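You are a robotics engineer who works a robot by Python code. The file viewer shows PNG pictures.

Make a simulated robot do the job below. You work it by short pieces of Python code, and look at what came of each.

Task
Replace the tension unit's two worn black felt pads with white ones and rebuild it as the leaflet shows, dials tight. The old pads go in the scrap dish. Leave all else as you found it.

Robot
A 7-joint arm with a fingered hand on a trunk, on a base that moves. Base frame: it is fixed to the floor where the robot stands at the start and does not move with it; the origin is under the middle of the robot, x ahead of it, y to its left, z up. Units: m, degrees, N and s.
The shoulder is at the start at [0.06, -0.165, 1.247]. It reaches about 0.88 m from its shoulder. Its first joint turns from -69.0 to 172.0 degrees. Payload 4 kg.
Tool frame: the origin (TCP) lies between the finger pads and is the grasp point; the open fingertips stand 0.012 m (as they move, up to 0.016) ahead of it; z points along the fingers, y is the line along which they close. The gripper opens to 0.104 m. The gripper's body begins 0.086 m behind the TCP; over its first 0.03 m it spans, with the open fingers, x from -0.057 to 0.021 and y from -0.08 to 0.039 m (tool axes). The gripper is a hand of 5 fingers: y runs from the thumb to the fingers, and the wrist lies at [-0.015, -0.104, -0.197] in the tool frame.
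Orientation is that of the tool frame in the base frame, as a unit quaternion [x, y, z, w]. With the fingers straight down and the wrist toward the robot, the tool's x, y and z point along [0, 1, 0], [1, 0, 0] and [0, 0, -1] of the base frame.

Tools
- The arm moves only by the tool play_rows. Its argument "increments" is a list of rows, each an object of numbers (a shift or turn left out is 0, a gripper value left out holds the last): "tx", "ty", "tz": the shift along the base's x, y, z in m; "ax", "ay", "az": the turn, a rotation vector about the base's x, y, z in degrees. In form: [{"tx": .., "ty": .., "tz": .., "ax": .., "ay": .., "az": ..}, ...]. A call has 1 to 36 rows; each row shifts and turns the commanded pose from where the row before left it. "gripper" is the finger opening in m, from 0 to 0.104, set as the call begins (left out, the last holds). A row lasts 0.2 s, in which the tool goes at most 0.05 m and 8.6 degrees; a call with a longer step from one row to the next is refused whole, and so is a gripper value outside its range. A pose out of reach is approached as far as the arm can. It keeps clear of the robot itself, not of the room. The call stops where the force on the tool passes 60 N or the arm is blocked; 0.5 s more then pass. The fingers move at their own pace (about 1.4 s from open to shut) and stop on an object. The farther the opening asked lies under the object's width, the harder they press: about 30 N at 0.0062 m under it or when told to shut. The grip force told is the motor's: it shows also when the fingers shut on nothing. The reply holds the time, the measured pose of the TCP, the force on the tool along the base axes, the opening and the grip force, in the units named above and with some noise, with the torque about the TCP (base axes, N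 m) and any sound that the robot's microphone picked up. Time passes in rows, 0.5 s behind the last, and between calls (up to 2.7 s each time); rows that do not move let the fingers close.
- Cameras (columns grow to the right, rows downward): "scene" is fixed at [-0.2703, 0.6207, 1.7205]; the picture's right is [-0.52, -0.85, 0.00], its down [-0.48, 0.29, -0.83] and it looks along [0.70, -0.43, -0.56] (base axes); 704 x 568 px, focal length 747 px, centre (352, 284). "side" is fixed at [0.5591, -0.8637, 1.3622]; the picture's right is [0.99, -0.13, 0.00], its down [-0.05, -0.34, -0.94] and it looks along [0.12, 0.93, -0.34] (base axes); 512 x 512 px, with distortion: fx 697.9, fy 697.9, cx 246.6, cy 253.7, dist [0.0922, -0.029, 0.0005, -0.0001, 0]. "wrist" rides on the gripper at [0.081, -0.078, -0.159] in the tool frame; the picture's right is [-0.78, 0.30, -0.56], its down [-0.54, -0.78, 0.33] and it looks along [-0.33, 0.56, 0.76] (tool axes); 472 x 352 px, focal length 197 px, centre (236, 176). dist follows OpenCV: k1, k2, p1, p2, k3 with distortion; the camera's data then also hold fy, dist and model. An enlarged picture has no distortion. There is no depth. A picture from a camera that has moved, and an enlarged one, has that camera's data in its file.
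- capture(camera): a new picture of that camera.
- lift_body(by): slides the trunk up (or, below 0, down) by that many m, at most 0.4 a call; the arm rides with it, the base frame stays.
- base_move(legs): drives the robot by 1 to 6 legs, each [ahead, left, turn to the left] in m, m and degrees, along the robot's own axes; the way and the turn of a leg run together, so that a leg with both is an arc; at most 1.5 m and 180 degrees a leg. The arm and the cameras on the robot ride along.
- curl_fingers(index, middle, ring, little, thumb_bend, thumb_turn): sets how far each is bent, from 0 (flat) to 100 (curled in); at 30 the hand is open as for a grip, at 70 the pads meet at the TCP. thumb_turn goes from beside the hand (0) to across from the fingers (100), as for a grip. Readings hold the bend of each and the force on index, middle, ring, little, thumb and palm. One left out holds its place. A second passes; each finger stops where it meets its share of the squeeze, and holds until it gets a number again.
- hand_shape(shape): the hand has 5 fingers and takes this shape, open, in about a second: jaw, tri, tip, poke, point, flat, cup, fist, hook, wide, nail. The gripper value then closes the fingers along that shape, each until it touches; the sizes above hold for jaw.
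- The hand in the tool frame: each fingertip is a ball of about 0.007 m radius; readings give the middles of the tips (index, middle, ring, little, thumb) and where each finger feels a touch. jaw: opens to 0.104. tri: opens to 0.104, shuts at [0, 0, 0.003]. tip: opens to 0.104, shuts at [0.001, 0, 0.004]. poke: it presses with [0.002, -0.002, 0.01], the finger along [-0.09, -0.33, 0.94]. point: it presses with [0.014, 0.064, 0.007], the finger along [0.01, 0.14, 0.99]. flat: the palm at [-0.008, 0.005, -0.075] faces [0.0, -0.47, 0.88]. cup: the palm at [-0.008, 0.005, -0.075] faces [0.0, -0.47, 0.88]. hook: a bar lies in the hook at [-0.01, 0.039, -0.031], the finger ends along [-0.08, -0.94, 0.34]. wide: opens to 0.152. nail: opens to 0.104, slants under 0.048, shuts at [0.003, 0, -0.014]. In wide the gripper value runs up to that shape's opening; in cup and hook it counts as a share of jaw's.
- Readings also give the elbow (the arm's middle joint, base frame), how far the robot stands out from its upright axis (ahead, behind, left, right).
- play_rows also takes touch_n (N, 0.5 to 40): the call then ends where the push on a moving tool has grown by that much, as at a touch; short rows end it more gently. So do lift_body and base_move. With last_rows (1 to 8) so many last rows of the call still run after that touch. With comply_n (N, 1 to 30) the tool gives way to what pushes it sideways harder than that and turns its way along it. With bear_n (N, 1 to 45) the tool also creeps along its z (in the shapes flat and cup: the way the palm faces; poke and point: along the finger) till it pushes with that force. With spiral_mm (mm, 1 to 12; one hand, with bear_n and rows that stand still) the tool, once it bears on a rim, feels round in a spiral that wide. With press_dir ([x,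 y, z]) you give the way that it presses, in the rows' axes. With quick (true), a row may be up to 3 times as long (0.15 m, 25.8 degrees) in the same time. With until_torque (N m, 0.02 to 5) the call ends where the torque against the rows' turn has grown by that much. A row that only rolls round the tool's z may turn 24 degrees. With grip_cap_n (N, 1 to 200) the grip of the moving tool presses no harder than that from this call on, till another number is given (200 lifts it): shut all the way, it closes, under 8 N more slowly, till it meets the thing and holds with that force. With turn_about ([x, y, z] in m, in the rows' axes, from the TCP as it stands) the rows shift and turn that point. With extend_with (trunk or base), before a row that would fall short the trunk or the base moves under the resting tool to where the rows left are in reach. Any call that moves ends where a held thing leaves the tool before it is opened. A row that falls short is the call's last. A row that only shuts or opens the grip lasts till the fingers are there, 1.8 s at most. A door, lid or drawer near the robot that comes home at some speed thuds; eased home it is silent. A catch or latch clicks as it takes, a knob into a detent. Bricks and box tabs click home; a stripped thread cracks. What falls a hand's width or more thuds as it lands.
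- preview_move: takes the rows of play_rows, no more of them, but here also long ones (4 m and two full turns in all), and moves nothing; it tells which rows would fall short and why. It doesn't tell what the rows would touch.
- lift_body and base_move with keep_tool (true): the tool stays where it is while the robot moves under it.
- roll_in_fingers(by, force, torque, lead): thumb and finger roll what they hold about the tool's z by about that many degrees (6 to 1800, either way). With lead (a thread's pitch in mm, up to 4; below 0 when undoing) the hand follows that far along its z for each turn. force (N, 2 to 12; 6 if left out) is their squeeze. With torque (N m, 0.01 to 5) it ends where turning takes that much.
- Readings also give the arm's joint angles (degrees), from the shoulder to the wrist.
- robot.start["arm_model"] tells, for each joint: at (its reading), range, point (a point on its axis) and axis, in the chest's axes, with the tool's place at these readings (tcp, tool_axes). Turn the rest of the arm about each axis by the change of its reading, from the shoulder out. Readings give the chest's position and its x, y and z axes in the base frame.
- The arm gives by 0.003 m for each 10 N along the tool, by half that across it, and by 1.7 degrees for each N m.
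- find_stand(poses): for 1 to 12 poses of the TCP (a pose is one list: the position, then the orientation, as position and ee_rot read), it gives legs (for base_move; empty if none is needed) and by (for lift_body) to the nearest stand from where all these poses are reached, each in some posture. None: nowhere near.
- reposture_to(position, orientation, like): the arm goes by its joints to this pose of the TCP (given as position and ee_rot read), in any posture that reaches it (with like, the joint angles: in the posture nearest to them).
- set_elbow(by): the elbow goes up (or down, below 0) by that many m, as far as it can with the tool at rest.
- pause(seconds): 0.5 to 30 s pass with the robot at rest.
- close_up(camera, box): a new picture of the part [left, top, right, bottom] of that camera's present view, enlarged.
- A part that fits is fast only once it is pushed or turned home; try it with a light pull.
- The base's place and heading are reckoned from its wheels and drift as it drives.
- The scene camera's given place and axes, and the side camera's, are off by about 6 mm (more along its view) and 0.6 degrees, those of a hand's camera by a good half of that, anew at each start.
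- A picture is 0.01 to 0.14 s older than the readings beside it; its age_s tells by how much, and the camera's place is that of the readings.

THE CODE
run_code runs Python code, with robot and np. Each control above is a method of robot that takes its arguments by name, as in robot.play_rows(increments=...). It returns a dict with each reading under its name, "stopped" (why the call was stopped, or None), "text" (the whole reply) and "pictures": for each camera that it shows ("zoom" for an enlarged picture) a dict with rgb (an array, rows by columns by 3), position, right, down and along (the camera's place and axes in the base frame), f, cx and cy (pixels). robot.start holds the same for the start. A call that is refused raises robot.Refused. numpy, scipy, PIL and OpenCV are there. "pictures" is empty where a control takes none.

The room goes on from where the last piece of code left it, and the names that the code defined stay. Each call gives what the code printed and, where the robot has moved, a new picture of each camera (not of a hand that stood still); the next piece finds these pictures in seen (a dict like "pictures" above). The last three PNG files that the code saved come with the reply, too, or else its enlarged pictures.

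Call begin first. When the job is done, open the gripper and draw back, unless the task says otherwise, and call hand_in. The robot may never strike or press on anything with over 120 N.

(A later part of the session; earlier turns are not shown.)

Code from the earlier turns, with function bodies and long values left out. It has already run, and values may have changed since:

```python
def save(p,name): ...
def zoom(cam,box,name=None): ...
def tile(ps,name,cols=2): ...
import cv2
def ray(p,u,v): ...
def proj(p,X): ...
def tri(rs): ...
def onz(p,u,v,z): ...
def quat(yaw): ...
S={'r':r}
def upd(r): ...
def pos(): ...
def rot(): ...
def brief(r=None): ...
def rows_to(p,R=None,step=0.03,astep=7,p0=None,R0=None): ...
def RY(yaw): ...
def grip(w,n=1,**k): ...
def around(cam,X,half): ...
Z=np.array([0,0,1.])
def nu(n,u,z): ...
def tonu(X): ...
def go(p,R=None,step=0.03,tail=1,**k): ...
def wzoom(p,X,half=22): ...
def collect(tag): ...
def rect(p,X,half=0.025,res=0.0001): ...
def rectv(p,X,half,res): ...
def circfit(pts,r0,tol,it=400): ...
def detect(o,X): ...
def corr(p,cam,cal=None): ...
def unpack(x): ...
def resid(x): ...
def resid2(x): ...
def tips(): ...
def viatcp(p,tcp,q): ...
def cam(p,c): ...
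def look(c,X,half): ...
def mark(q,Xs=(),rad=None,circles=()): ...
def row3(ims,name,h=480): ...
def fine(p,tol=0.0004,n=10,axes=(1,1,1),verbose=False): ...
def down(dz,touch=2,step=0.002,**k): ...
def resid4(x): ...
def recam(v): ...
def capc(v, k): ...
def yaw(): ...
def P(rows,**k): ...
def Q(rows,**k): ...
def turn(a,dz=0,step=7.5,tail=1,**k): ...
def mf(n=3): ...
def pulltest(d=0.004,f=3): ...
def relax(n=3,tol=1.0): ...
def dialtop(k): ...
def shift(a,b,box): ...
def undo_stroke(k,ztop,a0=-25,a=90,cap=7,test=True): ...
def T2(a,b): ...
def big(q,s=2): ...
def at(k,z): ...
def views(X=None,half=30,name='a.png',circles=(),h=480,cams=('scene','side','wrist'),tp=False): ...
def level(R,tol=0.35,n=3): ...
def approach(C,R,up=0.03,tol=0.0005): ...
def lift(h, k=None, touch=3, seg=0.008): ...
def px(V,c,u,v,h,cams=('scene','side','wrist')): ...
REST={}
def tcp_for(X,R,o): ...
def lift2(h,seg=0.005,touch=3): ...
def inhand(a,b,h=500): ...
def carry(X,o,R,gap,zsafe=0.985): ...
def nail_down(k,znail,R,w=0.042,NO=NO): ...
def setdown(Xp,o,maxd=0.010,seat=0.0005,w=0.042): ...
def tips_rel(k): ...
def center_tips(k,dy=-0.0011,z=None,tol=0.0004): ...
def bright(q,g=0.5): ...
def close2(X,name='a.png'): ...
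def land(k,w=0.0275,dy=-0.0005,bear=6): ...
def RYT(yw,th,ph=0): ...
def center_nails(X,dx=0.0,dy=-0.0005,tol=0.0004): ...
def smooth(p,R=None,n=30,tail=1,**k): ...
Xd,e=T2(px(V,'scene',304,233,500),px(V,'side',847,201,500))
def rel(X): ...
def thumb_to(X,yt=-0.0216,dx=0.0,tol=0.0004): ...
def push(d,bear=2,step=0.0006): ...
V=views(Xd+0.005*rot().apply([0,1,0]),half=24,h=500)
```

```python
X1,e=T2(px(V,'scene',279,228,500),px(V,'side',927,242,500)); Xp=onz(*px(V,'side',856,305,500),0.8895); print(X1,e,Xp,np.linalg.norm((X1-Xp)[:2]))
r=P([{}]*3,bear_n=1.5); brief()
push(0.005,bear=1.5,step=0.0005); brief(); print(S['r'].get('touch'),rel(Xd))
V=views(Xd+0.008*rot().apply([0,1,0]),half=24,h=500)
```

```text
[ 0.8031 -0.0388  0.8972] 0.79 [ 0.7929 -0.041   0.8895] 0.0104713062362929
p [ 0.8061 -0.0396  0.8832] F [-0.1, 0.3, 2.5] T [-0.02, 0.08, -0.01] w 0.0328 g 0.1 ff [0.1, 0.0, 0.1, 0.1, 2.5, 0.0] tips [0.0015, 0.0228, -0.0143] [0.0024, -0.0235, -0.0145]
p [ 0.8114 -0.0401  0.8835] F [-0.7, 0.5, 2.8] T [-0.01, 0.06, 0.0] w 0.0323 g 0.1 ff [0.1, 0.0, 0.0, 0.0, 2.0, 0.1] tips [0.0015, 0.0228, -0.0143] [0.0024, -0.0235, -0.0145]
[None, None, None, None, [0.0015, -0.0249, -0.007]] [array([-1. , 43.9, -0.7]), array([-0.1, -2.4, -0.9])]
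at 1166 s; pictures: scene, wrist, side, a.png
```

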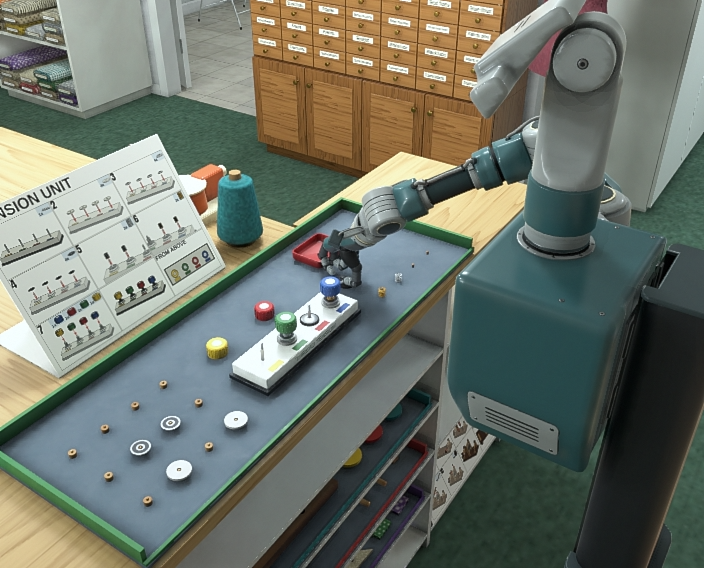

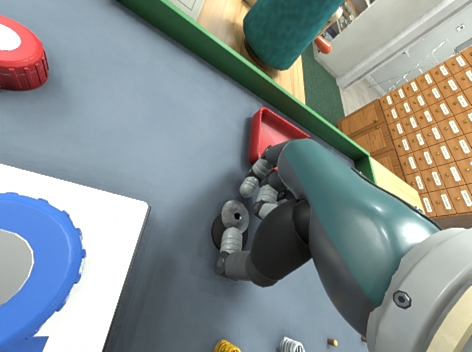

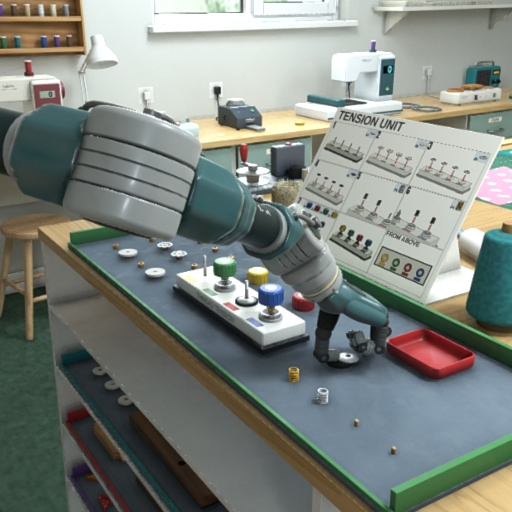

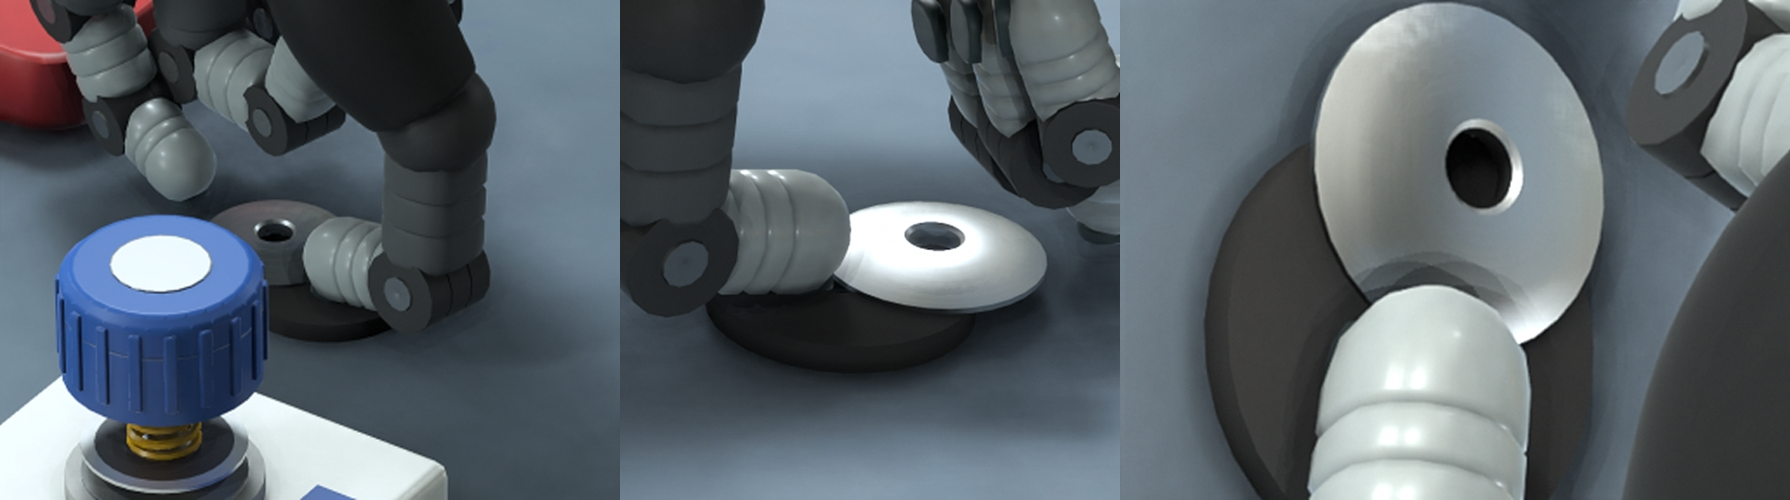

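```python
X1,e=T2(px(V,'scene',274,231,500),px(V,'side',935,236,500)); Xp=onz(*px(V,'side',841,303,500),0.8895); print(X1,e,Xp,np.linalg.norm((X1-Xp)[:2]))
push(0.0027,bear=1.5,step=0.0005); brief()
y=rot().apply([0,1,0])
P([{'tz':0.0007,'tx':-0.0005*y[0],'ty':-0.0005*y[1]}]*4+[{'tz':0.004}]*9+[{}])
V=views(Xd+0.009*y,half=24,h=500)
```

```text
[ 0.8072 -0.0378  0.8971] 0.56 [ 0.7938 -0.0406  0.8895] 0.013777909904715245
p [ 0.8145 -0.0391  0.8825] F [-1.0, -0.4, 1.2] T [-0.03, -0.01, 0.0] w 0.0323 g 0.0 ff [0.0, 0.0, 0.0, 0.0, 0.6, 0.1] tips [0.0015, 0.0228, -0.0143] [0.0017, -0.0246, -0.0157]
at 1171 s; pictures: scene, wrist, side, a.png
```

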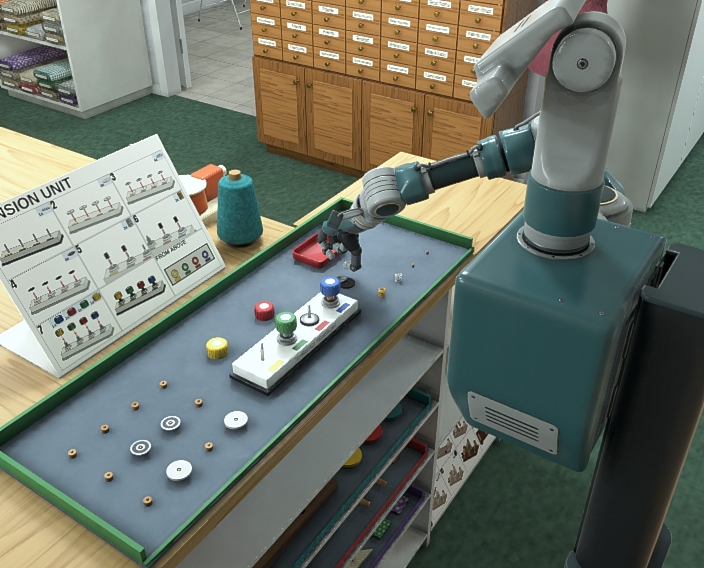

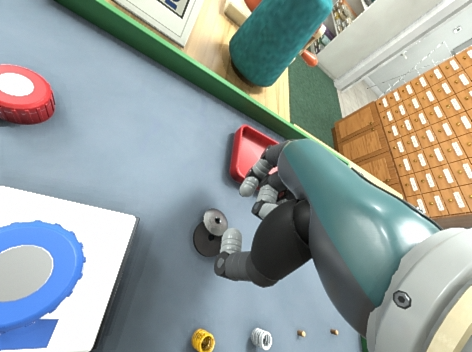

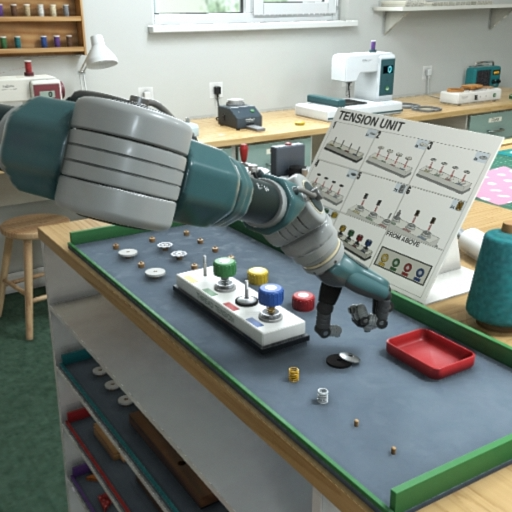

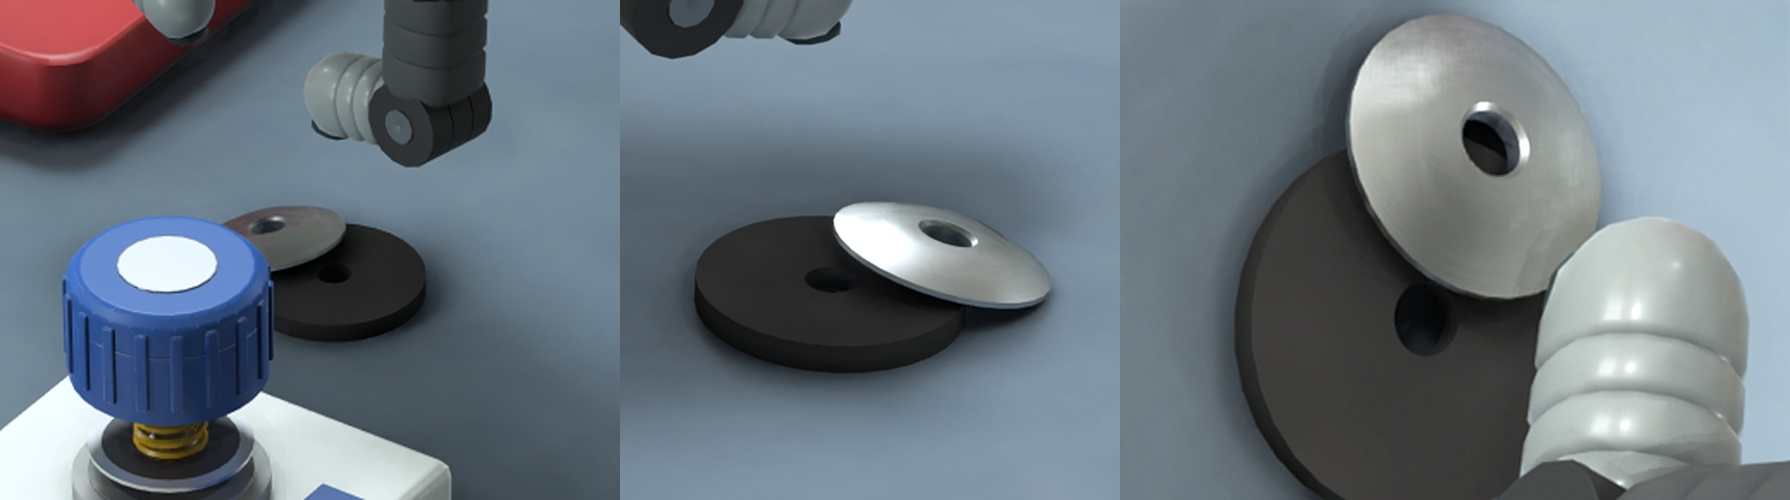

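```python
X1,e=T2(px(V,'scene',266,225,500),px(V,'side',949,233,500)); Xp,e2=T2(px(V,'scene',334,273,500),px(V,'side',830,279,500)); print(X1,e,Xp,e2)
d=(X1-Xp); d[2]=0; d/=np.linalg.norm(d); ang=np.degrees(np.arctan2(d[1],d[0])); print(ang)
def ring(im,q,C,nrm,r_):
    nrm=np.array(nrm)/np.linalg.norm(nrm); a=np.cross(nrm,[0,1,0.01]); a/=np.linalg.norm(a); b=np.cross(nrm,a); t=np.linspace(0,2*np.pi,73)
    uv=proj(q,C+r_*(np.outer(np.cos(t),a)+np.outer(np.sin(t),b)))-0.5
    for k in range(0,72,2): cv2.line(im,tuple((uv[k]*16).astype(int).tolist()),tuple((uv[k+1]*16).astype(int).tolist()),(255,0,255),1,cv2.LINE_AA,4)
    return im
tl=np.radians(15); nrm=Z*np.cos(tl)+d*np.sin(tl); Xc=X1-0.003*nrm; print(Xc,np.linalg.norm((Xc-Xp)[:2]))
row3([ring(mark(V[c]),V[c],Xc+0.0005*nrm,nrm,0.015) for c in V],'a.png',500)
for yw,th in ((ang+90,-7),(ang-90,10)):
    R=RYT(yw,th); C=tcp_for(np.r_[Xc[:2],0.93],R,[0.002,0,-0.0062])
    print(yw,robot.preview_move(increments=rows_to(C,R)+[{'tz':-0.04}])['text'])
```

```text
[ 0.8108 -0.037   0.8968] 0.62 [ 0.7933 -0.0415  0.8937] 0.37
14.551334190699274
[ 0.8101 -0.0371  0.8939] 0.017299006595382686
104.55133419069928 every row is in reach
fingertips at the last pose, as now bent (base frame): [[0.805, -0.015, 0.898], [0.826, -0.038, 0.929], [0.843, -0.036, 0.935], [0.855, -0.034, 0.941], [0.817, -0.061, 0.899]]
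-75.44866580930072 every row is in reach
fingertips at the last pose, as now bent (base frame): [[0.817, -0.058, 0.898], [0.805, -0.033, 0.933], [0.791, -0.034, 0.943], [0.781, -0.035, 0.952], [0.806, -0.013, 0.899]]
at 1171 s; pictures: scene, wrist, side, a.png
```

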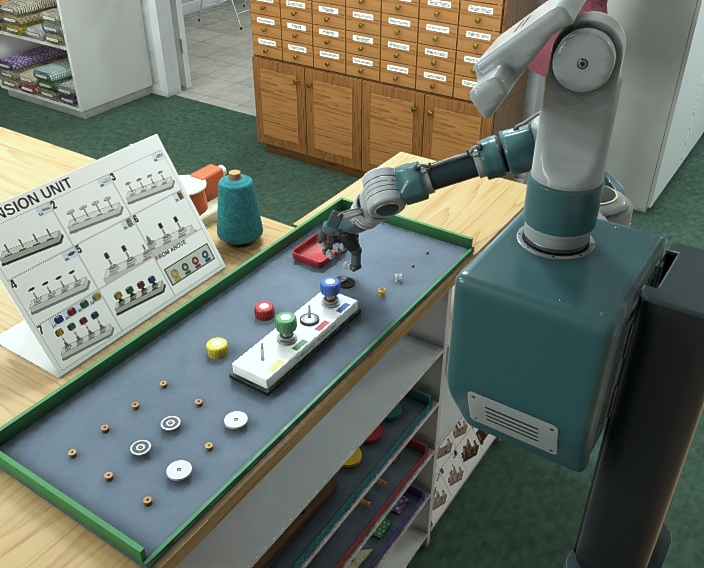

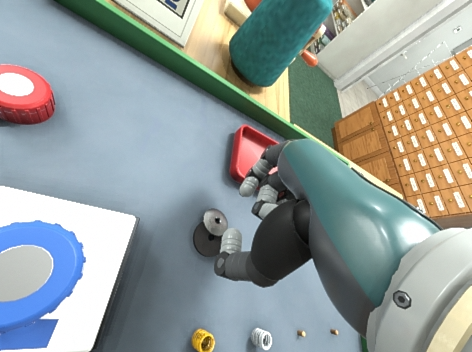

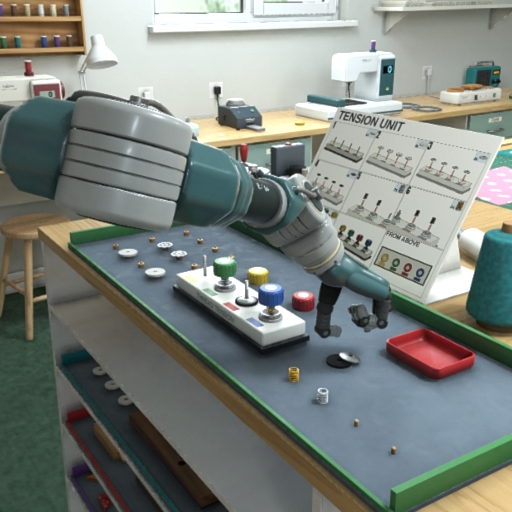

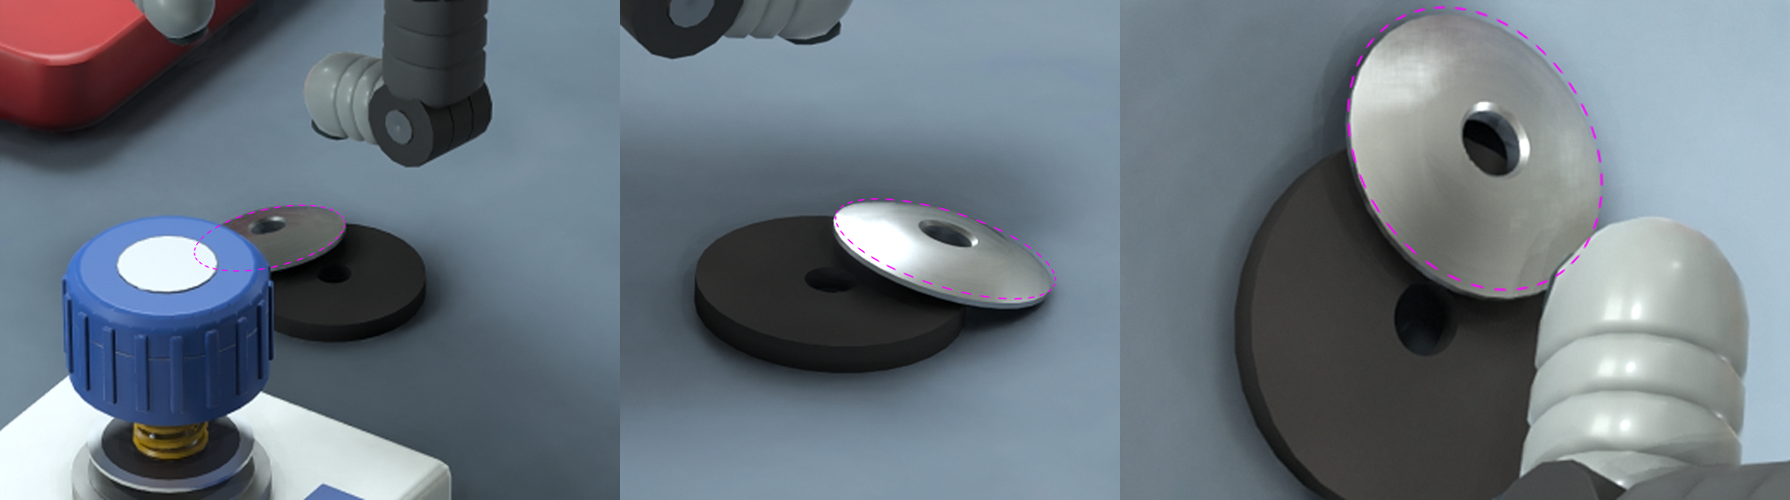

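```python
R=RYT(101,-7); grip(0.040,2)
C=tcp_for(np.r_[Xc[:2]+0.0005*d[:2],0.925],R,[0.002,-0.0008,-0.008]); go(np.r_[pos()[:2],0.945],step=0.01); go(C+[0,0,0.02],R); level(R); print(S['r']['joint angles'],S['r']['elbow'])
go(C+[0,0,-0.02],step=0.008); center_nails(Xc+0.0005*d,dy=-0.0008)
r=P([{'tz':-0.001}]*22,touch_n=2); print(mf()); brief(); print(S['r'].get('touch'),rel(Xc)); zt_=pos()[2]
P([{'tz':0.001}]*2+[{}]); center_nails(Xc+0.0005*d,dy=-0.0008); print(mf(),pos()[2]-zt_,rel(Xc))
V=views(Xc+[0,0,0.004],half=26,h=500)
```

```text
[79.5, 53.3, -93.6, 51.8, 130.8, -78.3, -85.3] [0.5676, -0.2293, 1.2092]
STOPPED: stopped in row 19: the force on the tool changed by as much as was asked; the commanded pose now lies on the row's line, as far along as the tool got
[ 0.14 -0.15  0.96]
p [ 0.8108 -0.0373  0.8805] F [1.2, 1.3, 1.2] T [0.03, 0.05, -0.05] w 0.0405 g 0.0 ff [1.7, 0.1, 0.0, 0.0, 0.1, 0.0] tips [0.0009, 0.0271, -0.0141] [0.0022, -0.0278, -0.0157]
[[0.0048, 0.0238, -0.0053], None, None, None, None] [array([-1.4, 26.9, -0.8]), array([ -0.1, -28. ,  -2.4])]
[ 0.18  0.08 -0.09] 0.0008000000000000229 [array([-2.4, 26. ,  0.1]), array([ -0.8, -28.6,  -3.3])]
at 1196 s; pictures: scene, wrist, side, a.png
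```

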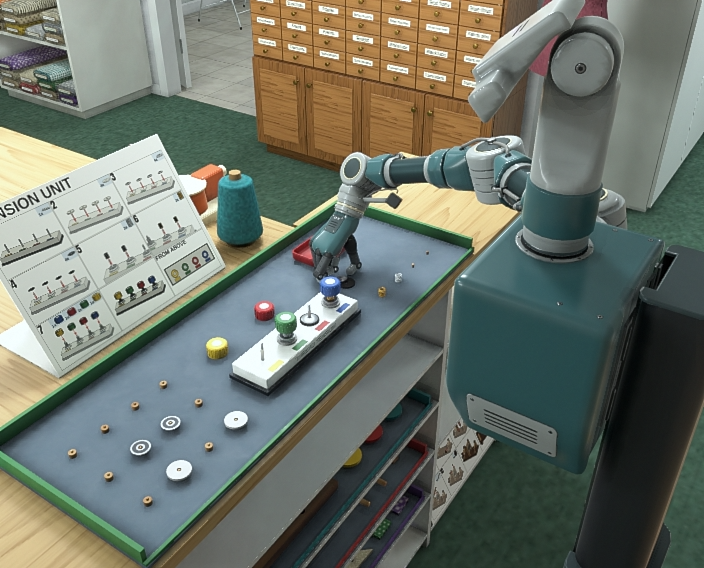

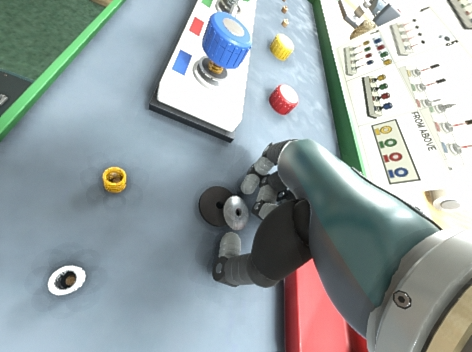

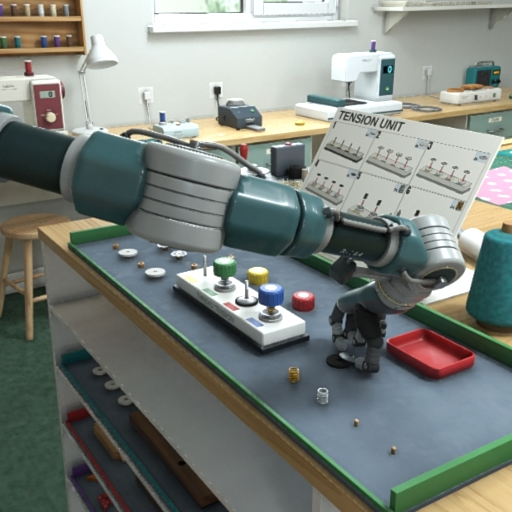

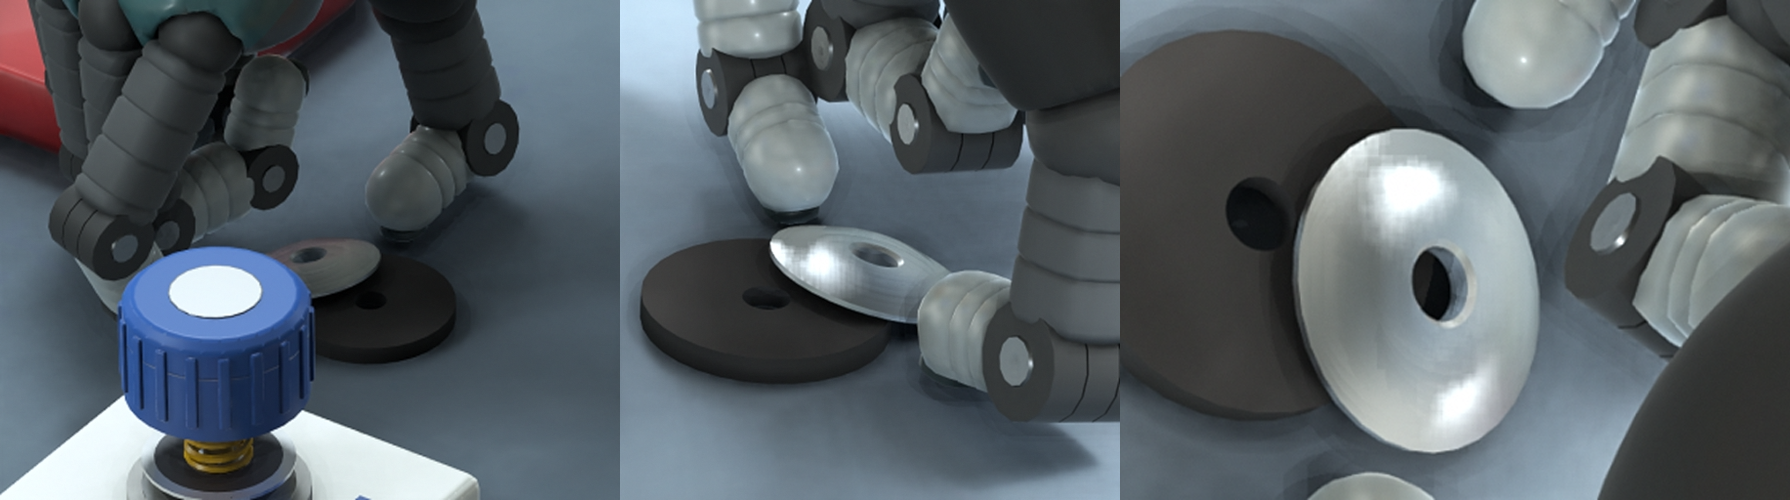

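```python
r=P([{}],gripper=0.0,grip_cap_n=4); print(mf()); brief(); print(S['r'].get('touch'))
V=views(Xc+[0,0,0.004],half=22,h=500,name='b.png')
for i in range(4):
    r=P([{'tz':0.0015},{},{}]); print(round(pos()[2],4),r.get('mean force'),r['width'],r['finger forces'],r.get('touch'))
    if r['stopped'] or r['finger forces'][0]<0.5 : break
V=views(Xc+[0,0,0.007],half=22,h=500)
```

```text
[ 0.33 -0.21  2.02]
p [ 0.8118 -0.0379  0.8819] F [0.4, 0.1, 2.3] T [0.04, 0.01, 0.01] w 0.0225 g 3.9 ff [4.2, 0.0, 0.1, 0.0, 7.4, 0.0] tips [0.0026, 0.017, -0.0137] [0.0023, -0.0213, -0.0149]
[[0.0029, 0.0118, -0.0087], None, None, None, [0.0016, -0.0159, -0.0092]]
0.8832 [0.34, 0.02, -0.11] 0.0222 [3.6, 0.0, 0.1, 0.0, 7.4, 0.0] [[0.0032, 0.0117, -0.008], None, None, None, [0.0021, -0.0161, -0.0089]]
0.8838 [0.24, 0.29, -0.15] 0.0222 [3.6, 0.1, 0.0, 0.0, 7.4, 0.0] [[0.003, 0.0113, -0.008], None, None, None, [0.0024, -0.0148, -0.009]]
0.8862 [0.11, -0.57, -0.47] 0.0222 [3.5, 0.0, 0.0, 0.0, 7.4, 0.0] [[0.0025, 0.0122, -0.0088], None, None, None, [0.0015, -0.0146, -0.0092]]
0.8875 [0.04, 0.2, 0.46] 0.0222 [3.5, 0.1, 0.1, 0.1, 7.4, 0.1] [[0.002, 0.0117, -0.0081], None, None, None, [0.0019, -0.015, -0.0091]]
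at 1201 s; pictures: scene, wrist, side, b.png, a.png
```

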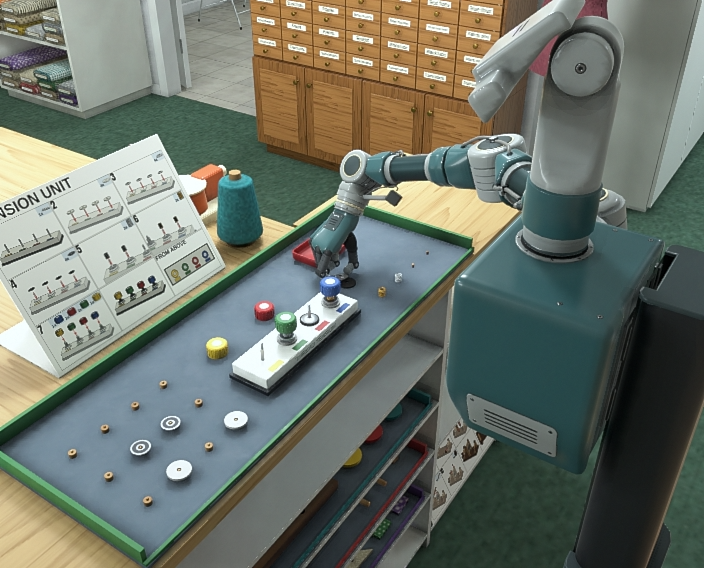

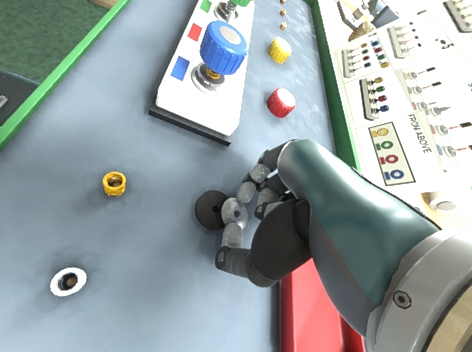

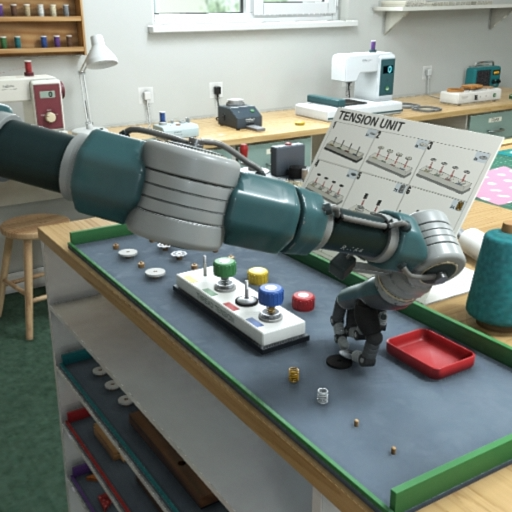

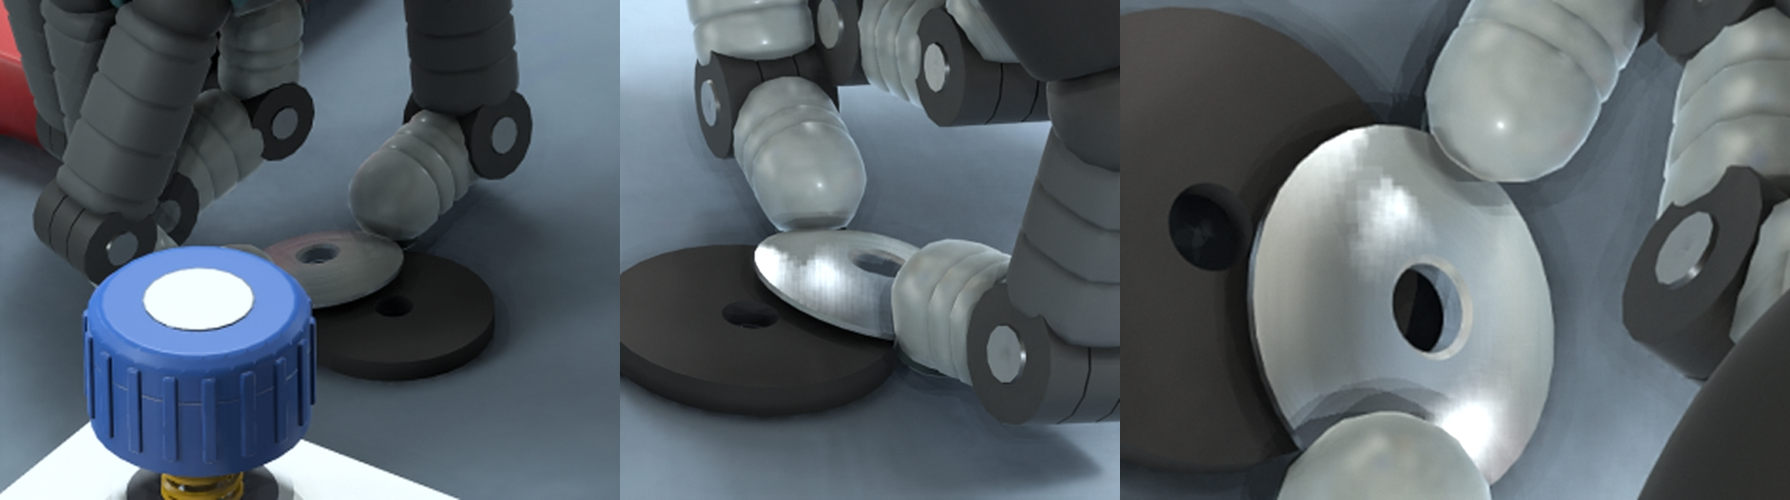

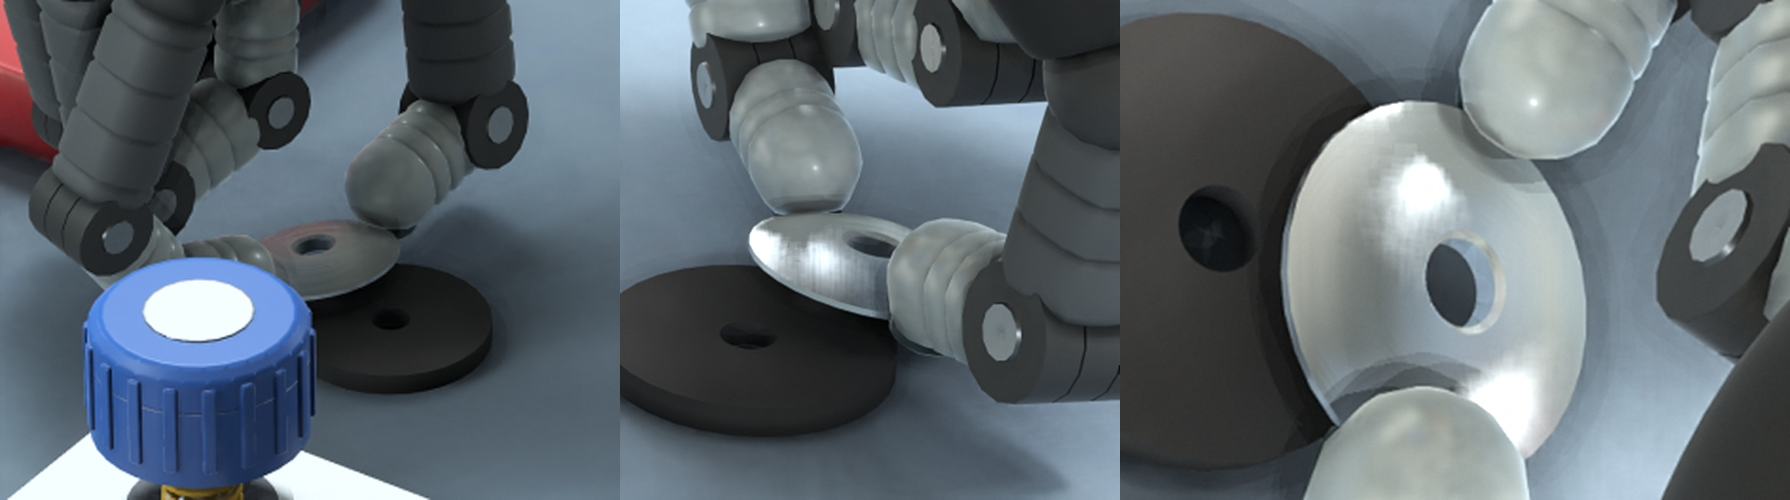

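```python
o=np.array([0.002,-0.0012,-0.012])
smooth(pos()+[0,0,0.004],n=4,tail=0)
C=tcp_for(np.r_[Xp[:2],0.908],rot(),o); smooth(C,n=8)
R=RYT(60,-10); smooth(tcp_for(np.r_[Xp[:2],0.908],R,o),R,n=16); brief(); print(S['r'].get('touch'))
R=RYT(30,-10); smooth(tcp_for(np.r_[Xp[:2],0.908],R,o),R,n=12); brief(); print(S['r'].get('touch'))
close2(pos()+rot().apply(o))
```

```text
p [ 0.7941 -0.041   0.8956] F [0.8, -0.6, 0.2] T [-0.02, 0.04, -0.04] w 0.0227 g 3.8 ff [3.3, 0.1, 0.1, 0.1, 7.8, 0.0] tips [0.0026, 0.017, -0.0137] [0.0026, -0.0194, -0.0154]
[[0.0021, 0.0109, -0.0081], None, None, None, [0.0026, -0.0148, -0.009]]
p [ 0.7933 -0.039   0.8965] F [-0.3, -0.1, 0.3] T [-0.02, -0.01, 0.0] w 0.0222 g 3.4 ff [2.3, 0.1, 0.0, 0.1, 6.3, 0.0] tips [0.0029, 0.0162, -0.0144] [0.0011, -0.0205, -0.0144]
[[0.0001, 0.011, -0.0084], None, None, None, [0.0007, -0.0166, -0.0077]]
at 1210 s; pictures: scene, wrist, side, a.png
```

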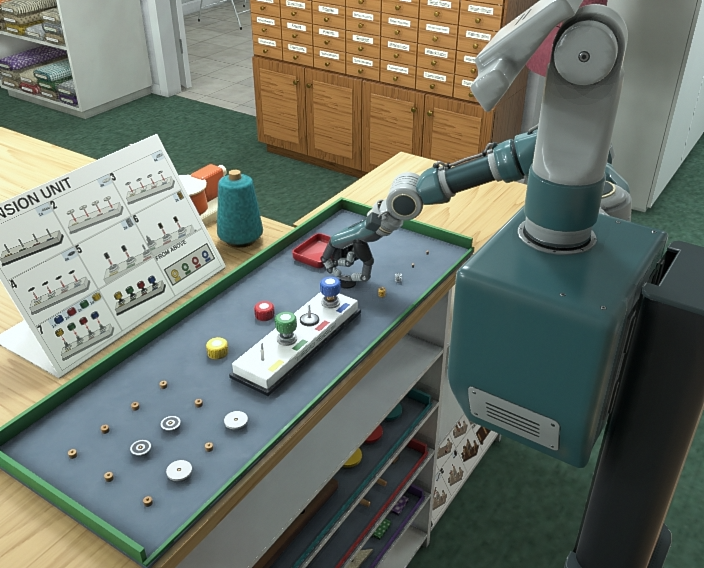

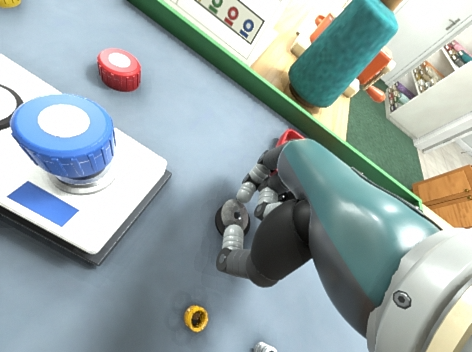

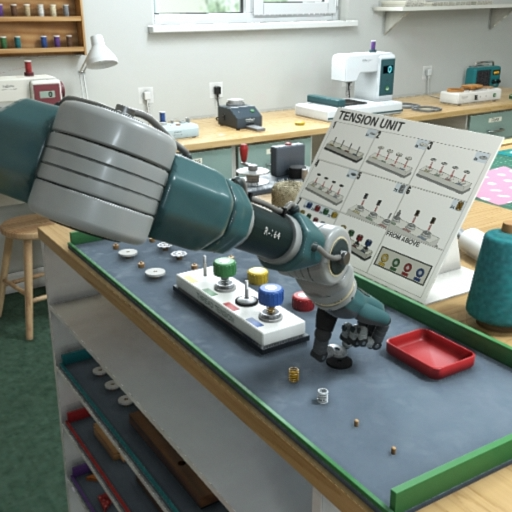

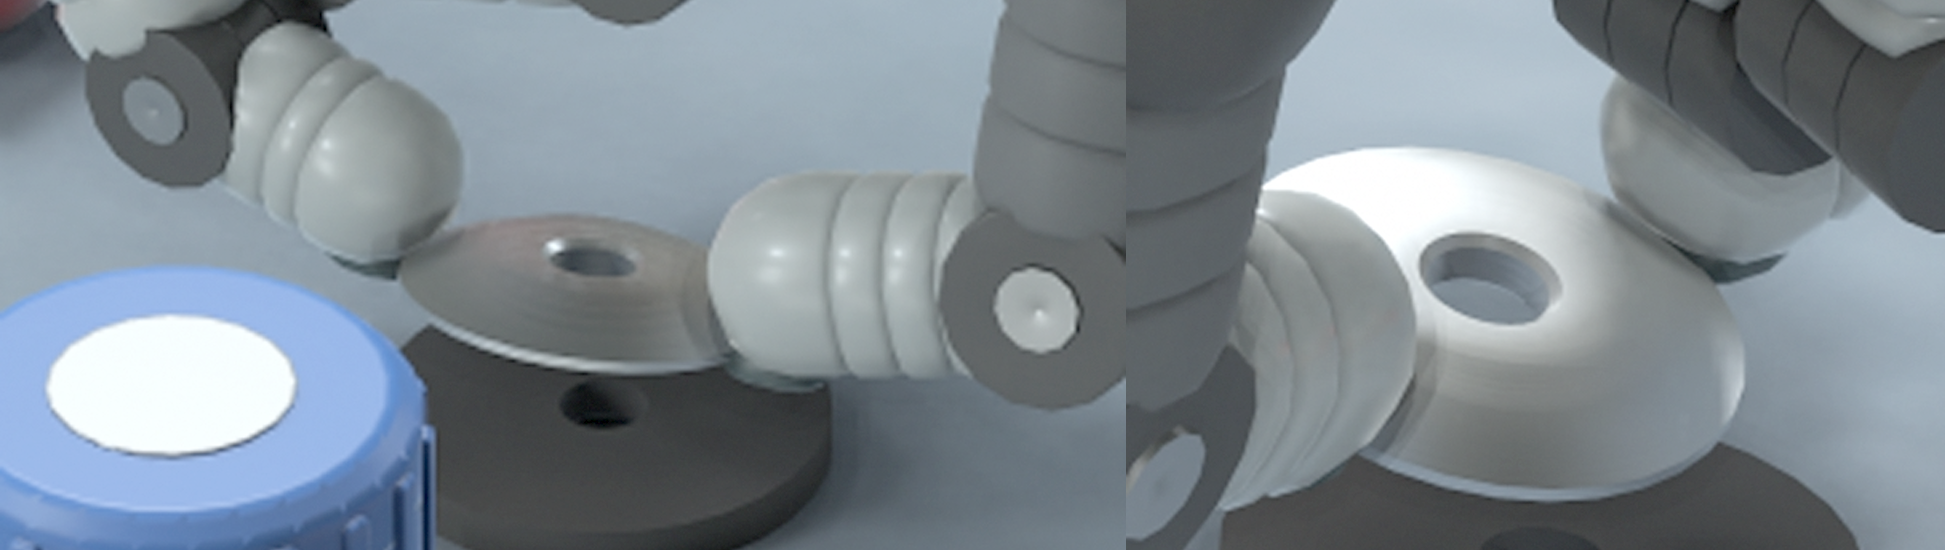

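```python
R=RYT(30,7); smooth(tcp_for(np.r_[Xp[:2],0.906],R,o),R,n=8)
V=views(pos()+rot().apply(o),half=22,h=500,name='b.png'); brief()
```

```text
p [ 0.7964 -0.0456  0.8935] F [-0.1, -0.2, -0.4] T [-0.02, 0.04, 0.0] w 0.0222 g 3.1 ff [2.3, 0.0, 0.1, 0.0, 6.5, 0.0] tips [0.0029, 0.0162, -0.0144] [0.0025, -0.0208, -0.0147]
at 1212 s; pictures: scene, wrist, side, b.png
```

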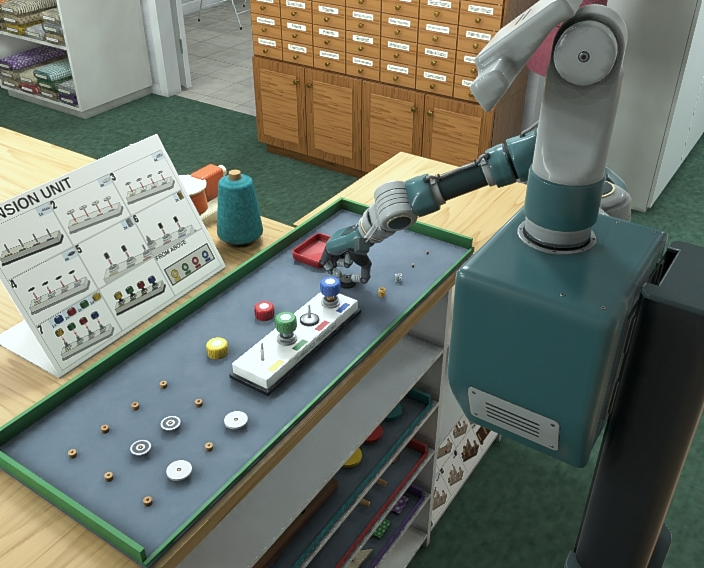

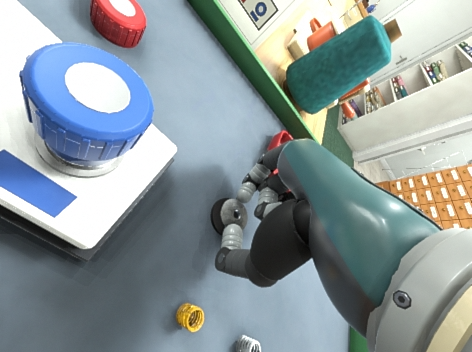

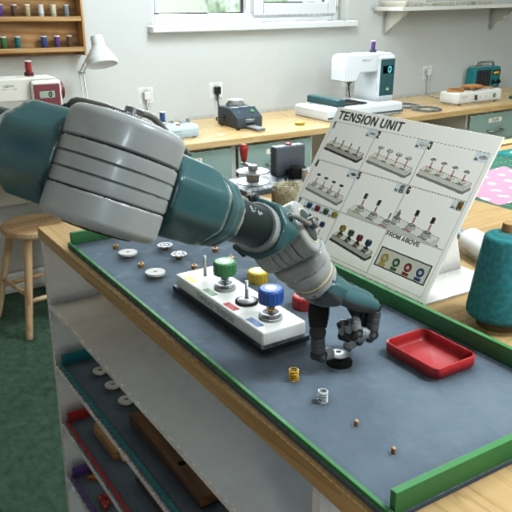

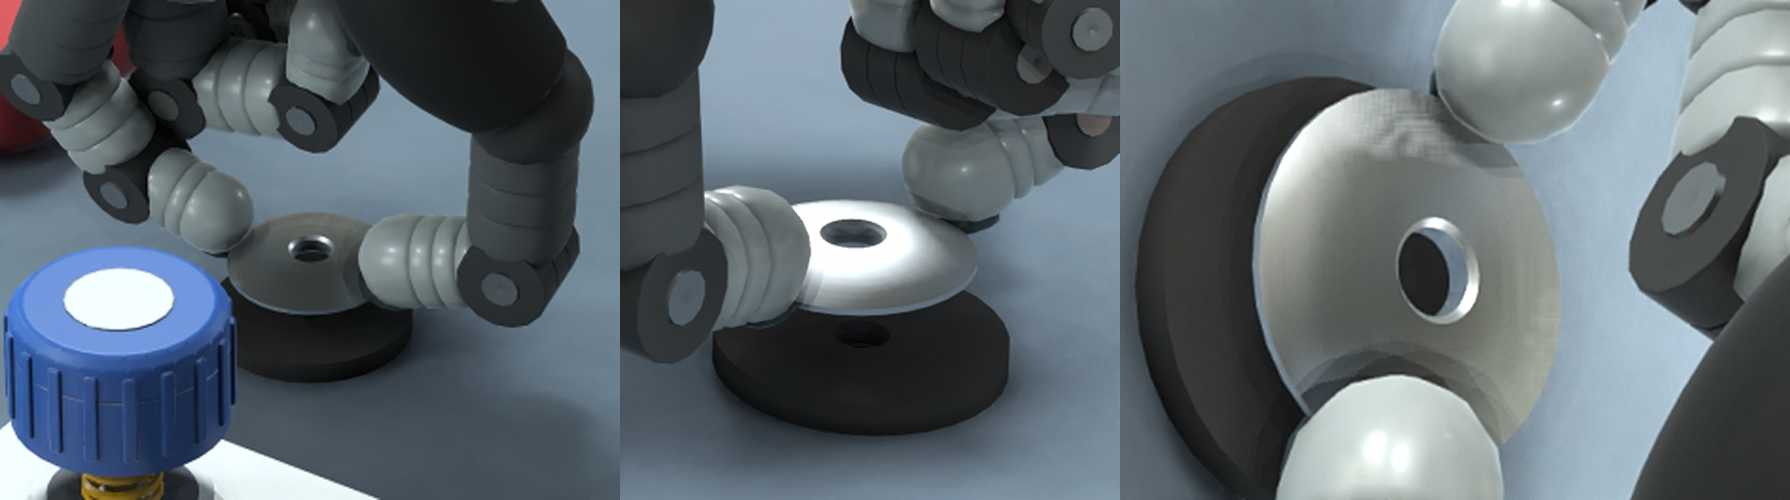

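```python
r=P([{}]*4,gripper=0.0,grip_cap_n=5.5); brief(); print(S['r'].get('touch'))
r=P([{'tz':0.003},{'tz':-0.003}]*3+[{}]); upd(robot.pause(seconds=3)); brief(); print(S['r'].get('touch'))
V=views(pos()+rot().apply(o),half=22,h=500,name='b.png')
```

```text
p [ 0.7963 -0.0456  0.8935] F [-0.1, 0.2, 0.1] T [0.02, 0.0, 0.0] w 0.0222 g 3.0 ff [2.4, 0.0, 0.0, 0.0, 6.5, 0.0] tips [0.0029, 0.0162, -0.0144] [0.0025, -0.0208, -0.0147]
[[0.0022, 0.0115, -0.0078], None, None, None, [0.0022, -0.0174, -0.0077]]
p [ 0.7964 -0.0452  0.8935] F [-0.6, 0.5, 0.7] T [0.0, -0.02, 0.03] w 0.0222 g 3.2 ff [2.4, 0.1, 0.1, 0.1, 6.6, 0.0] tips [0.0029, 0.0162, -0.0144] [0.0025, -0.0208, -0.0147]
[[0.0031, 0.0102, -0.0079], None, None, None, [0.0016, -0.017, -0.0075]]
at 1218 s; pictures: scene, wrist, side, b.png
```

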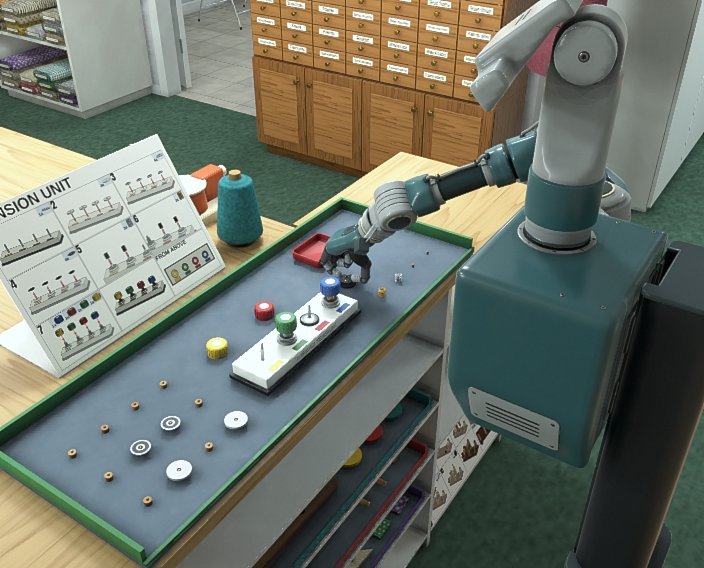

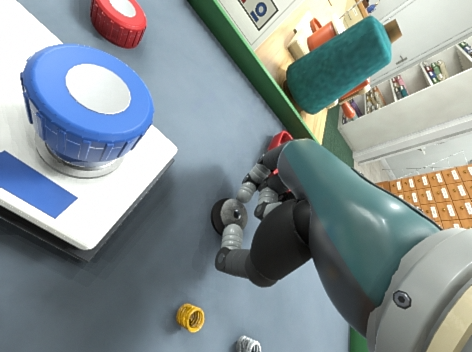

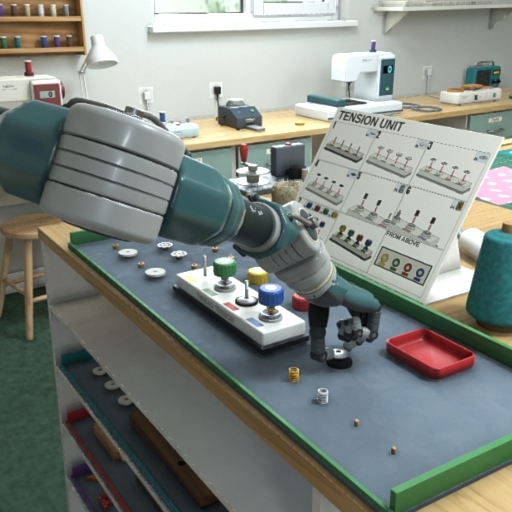

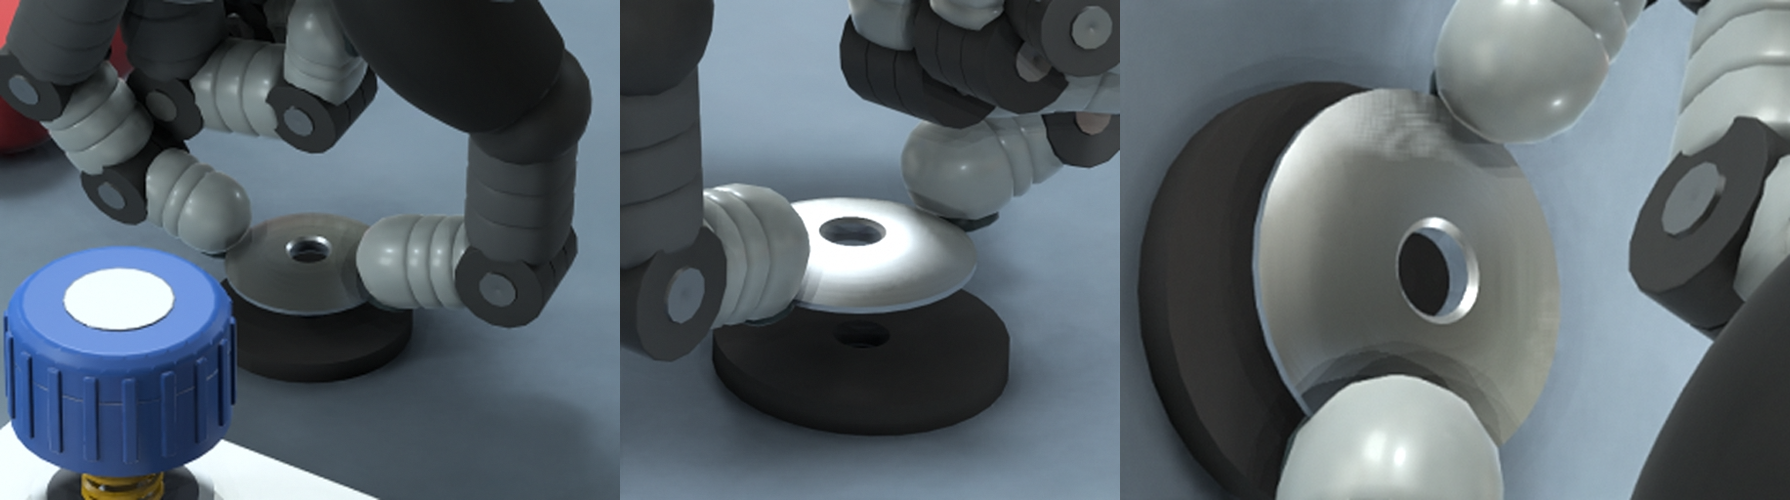

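```python
o=inhand((308,248),(852,231))
R=RYT(45,7)
def carry2(X,o,R,gap,zsafe=0.985):
    if pos()[2]<zsafe-0.003: smooth(np.r_[pos()[:2],zsafe],n=10,tail=0)
    C=tcp_for(np.array(X)+[0,0,gap],R,o)
    smooth(np.r_[C[:2],max(zsafe,C[2]+0.01)],R,n=24,tail=0); smooth(C+[0,0,0.006],R,n=10); level(R)
    return fine(tcp_for(np.array(X)+[0,0,gap],rot(),o),tol=0.0005,verbose=True)
carry2(REST[4],o,R,0.0065); brief()
V=views(REST[4]+[0,0,0.005],half=22,h=500,circles=[(pos()+rot().apply(o),0.004),(REST[4],0.001)]); print((pos()+rot().apply(o)-REST[4])*1000)
```

```text
in hand [  3.44  -2.35 -14.25] err 0.67
fine 3 [ 0.02 -0.38 -0.02]
p [0.6301 0.3457 0.8934] F [0.0, 0.4, -0.2] T [0.02, -0.01, 0.03] w 0.0222 g 2.9 ff [2.3, 0.0, 0.1, 0.1, 5.1, 0.0] tips [0.0029, 0.0162, -0.0144] [0.0025, -0.0208, -0.0147]
[-0.0153  0.3848  6.5168]
at 1229 s; pictures: scene, wrist, side, a.png
```

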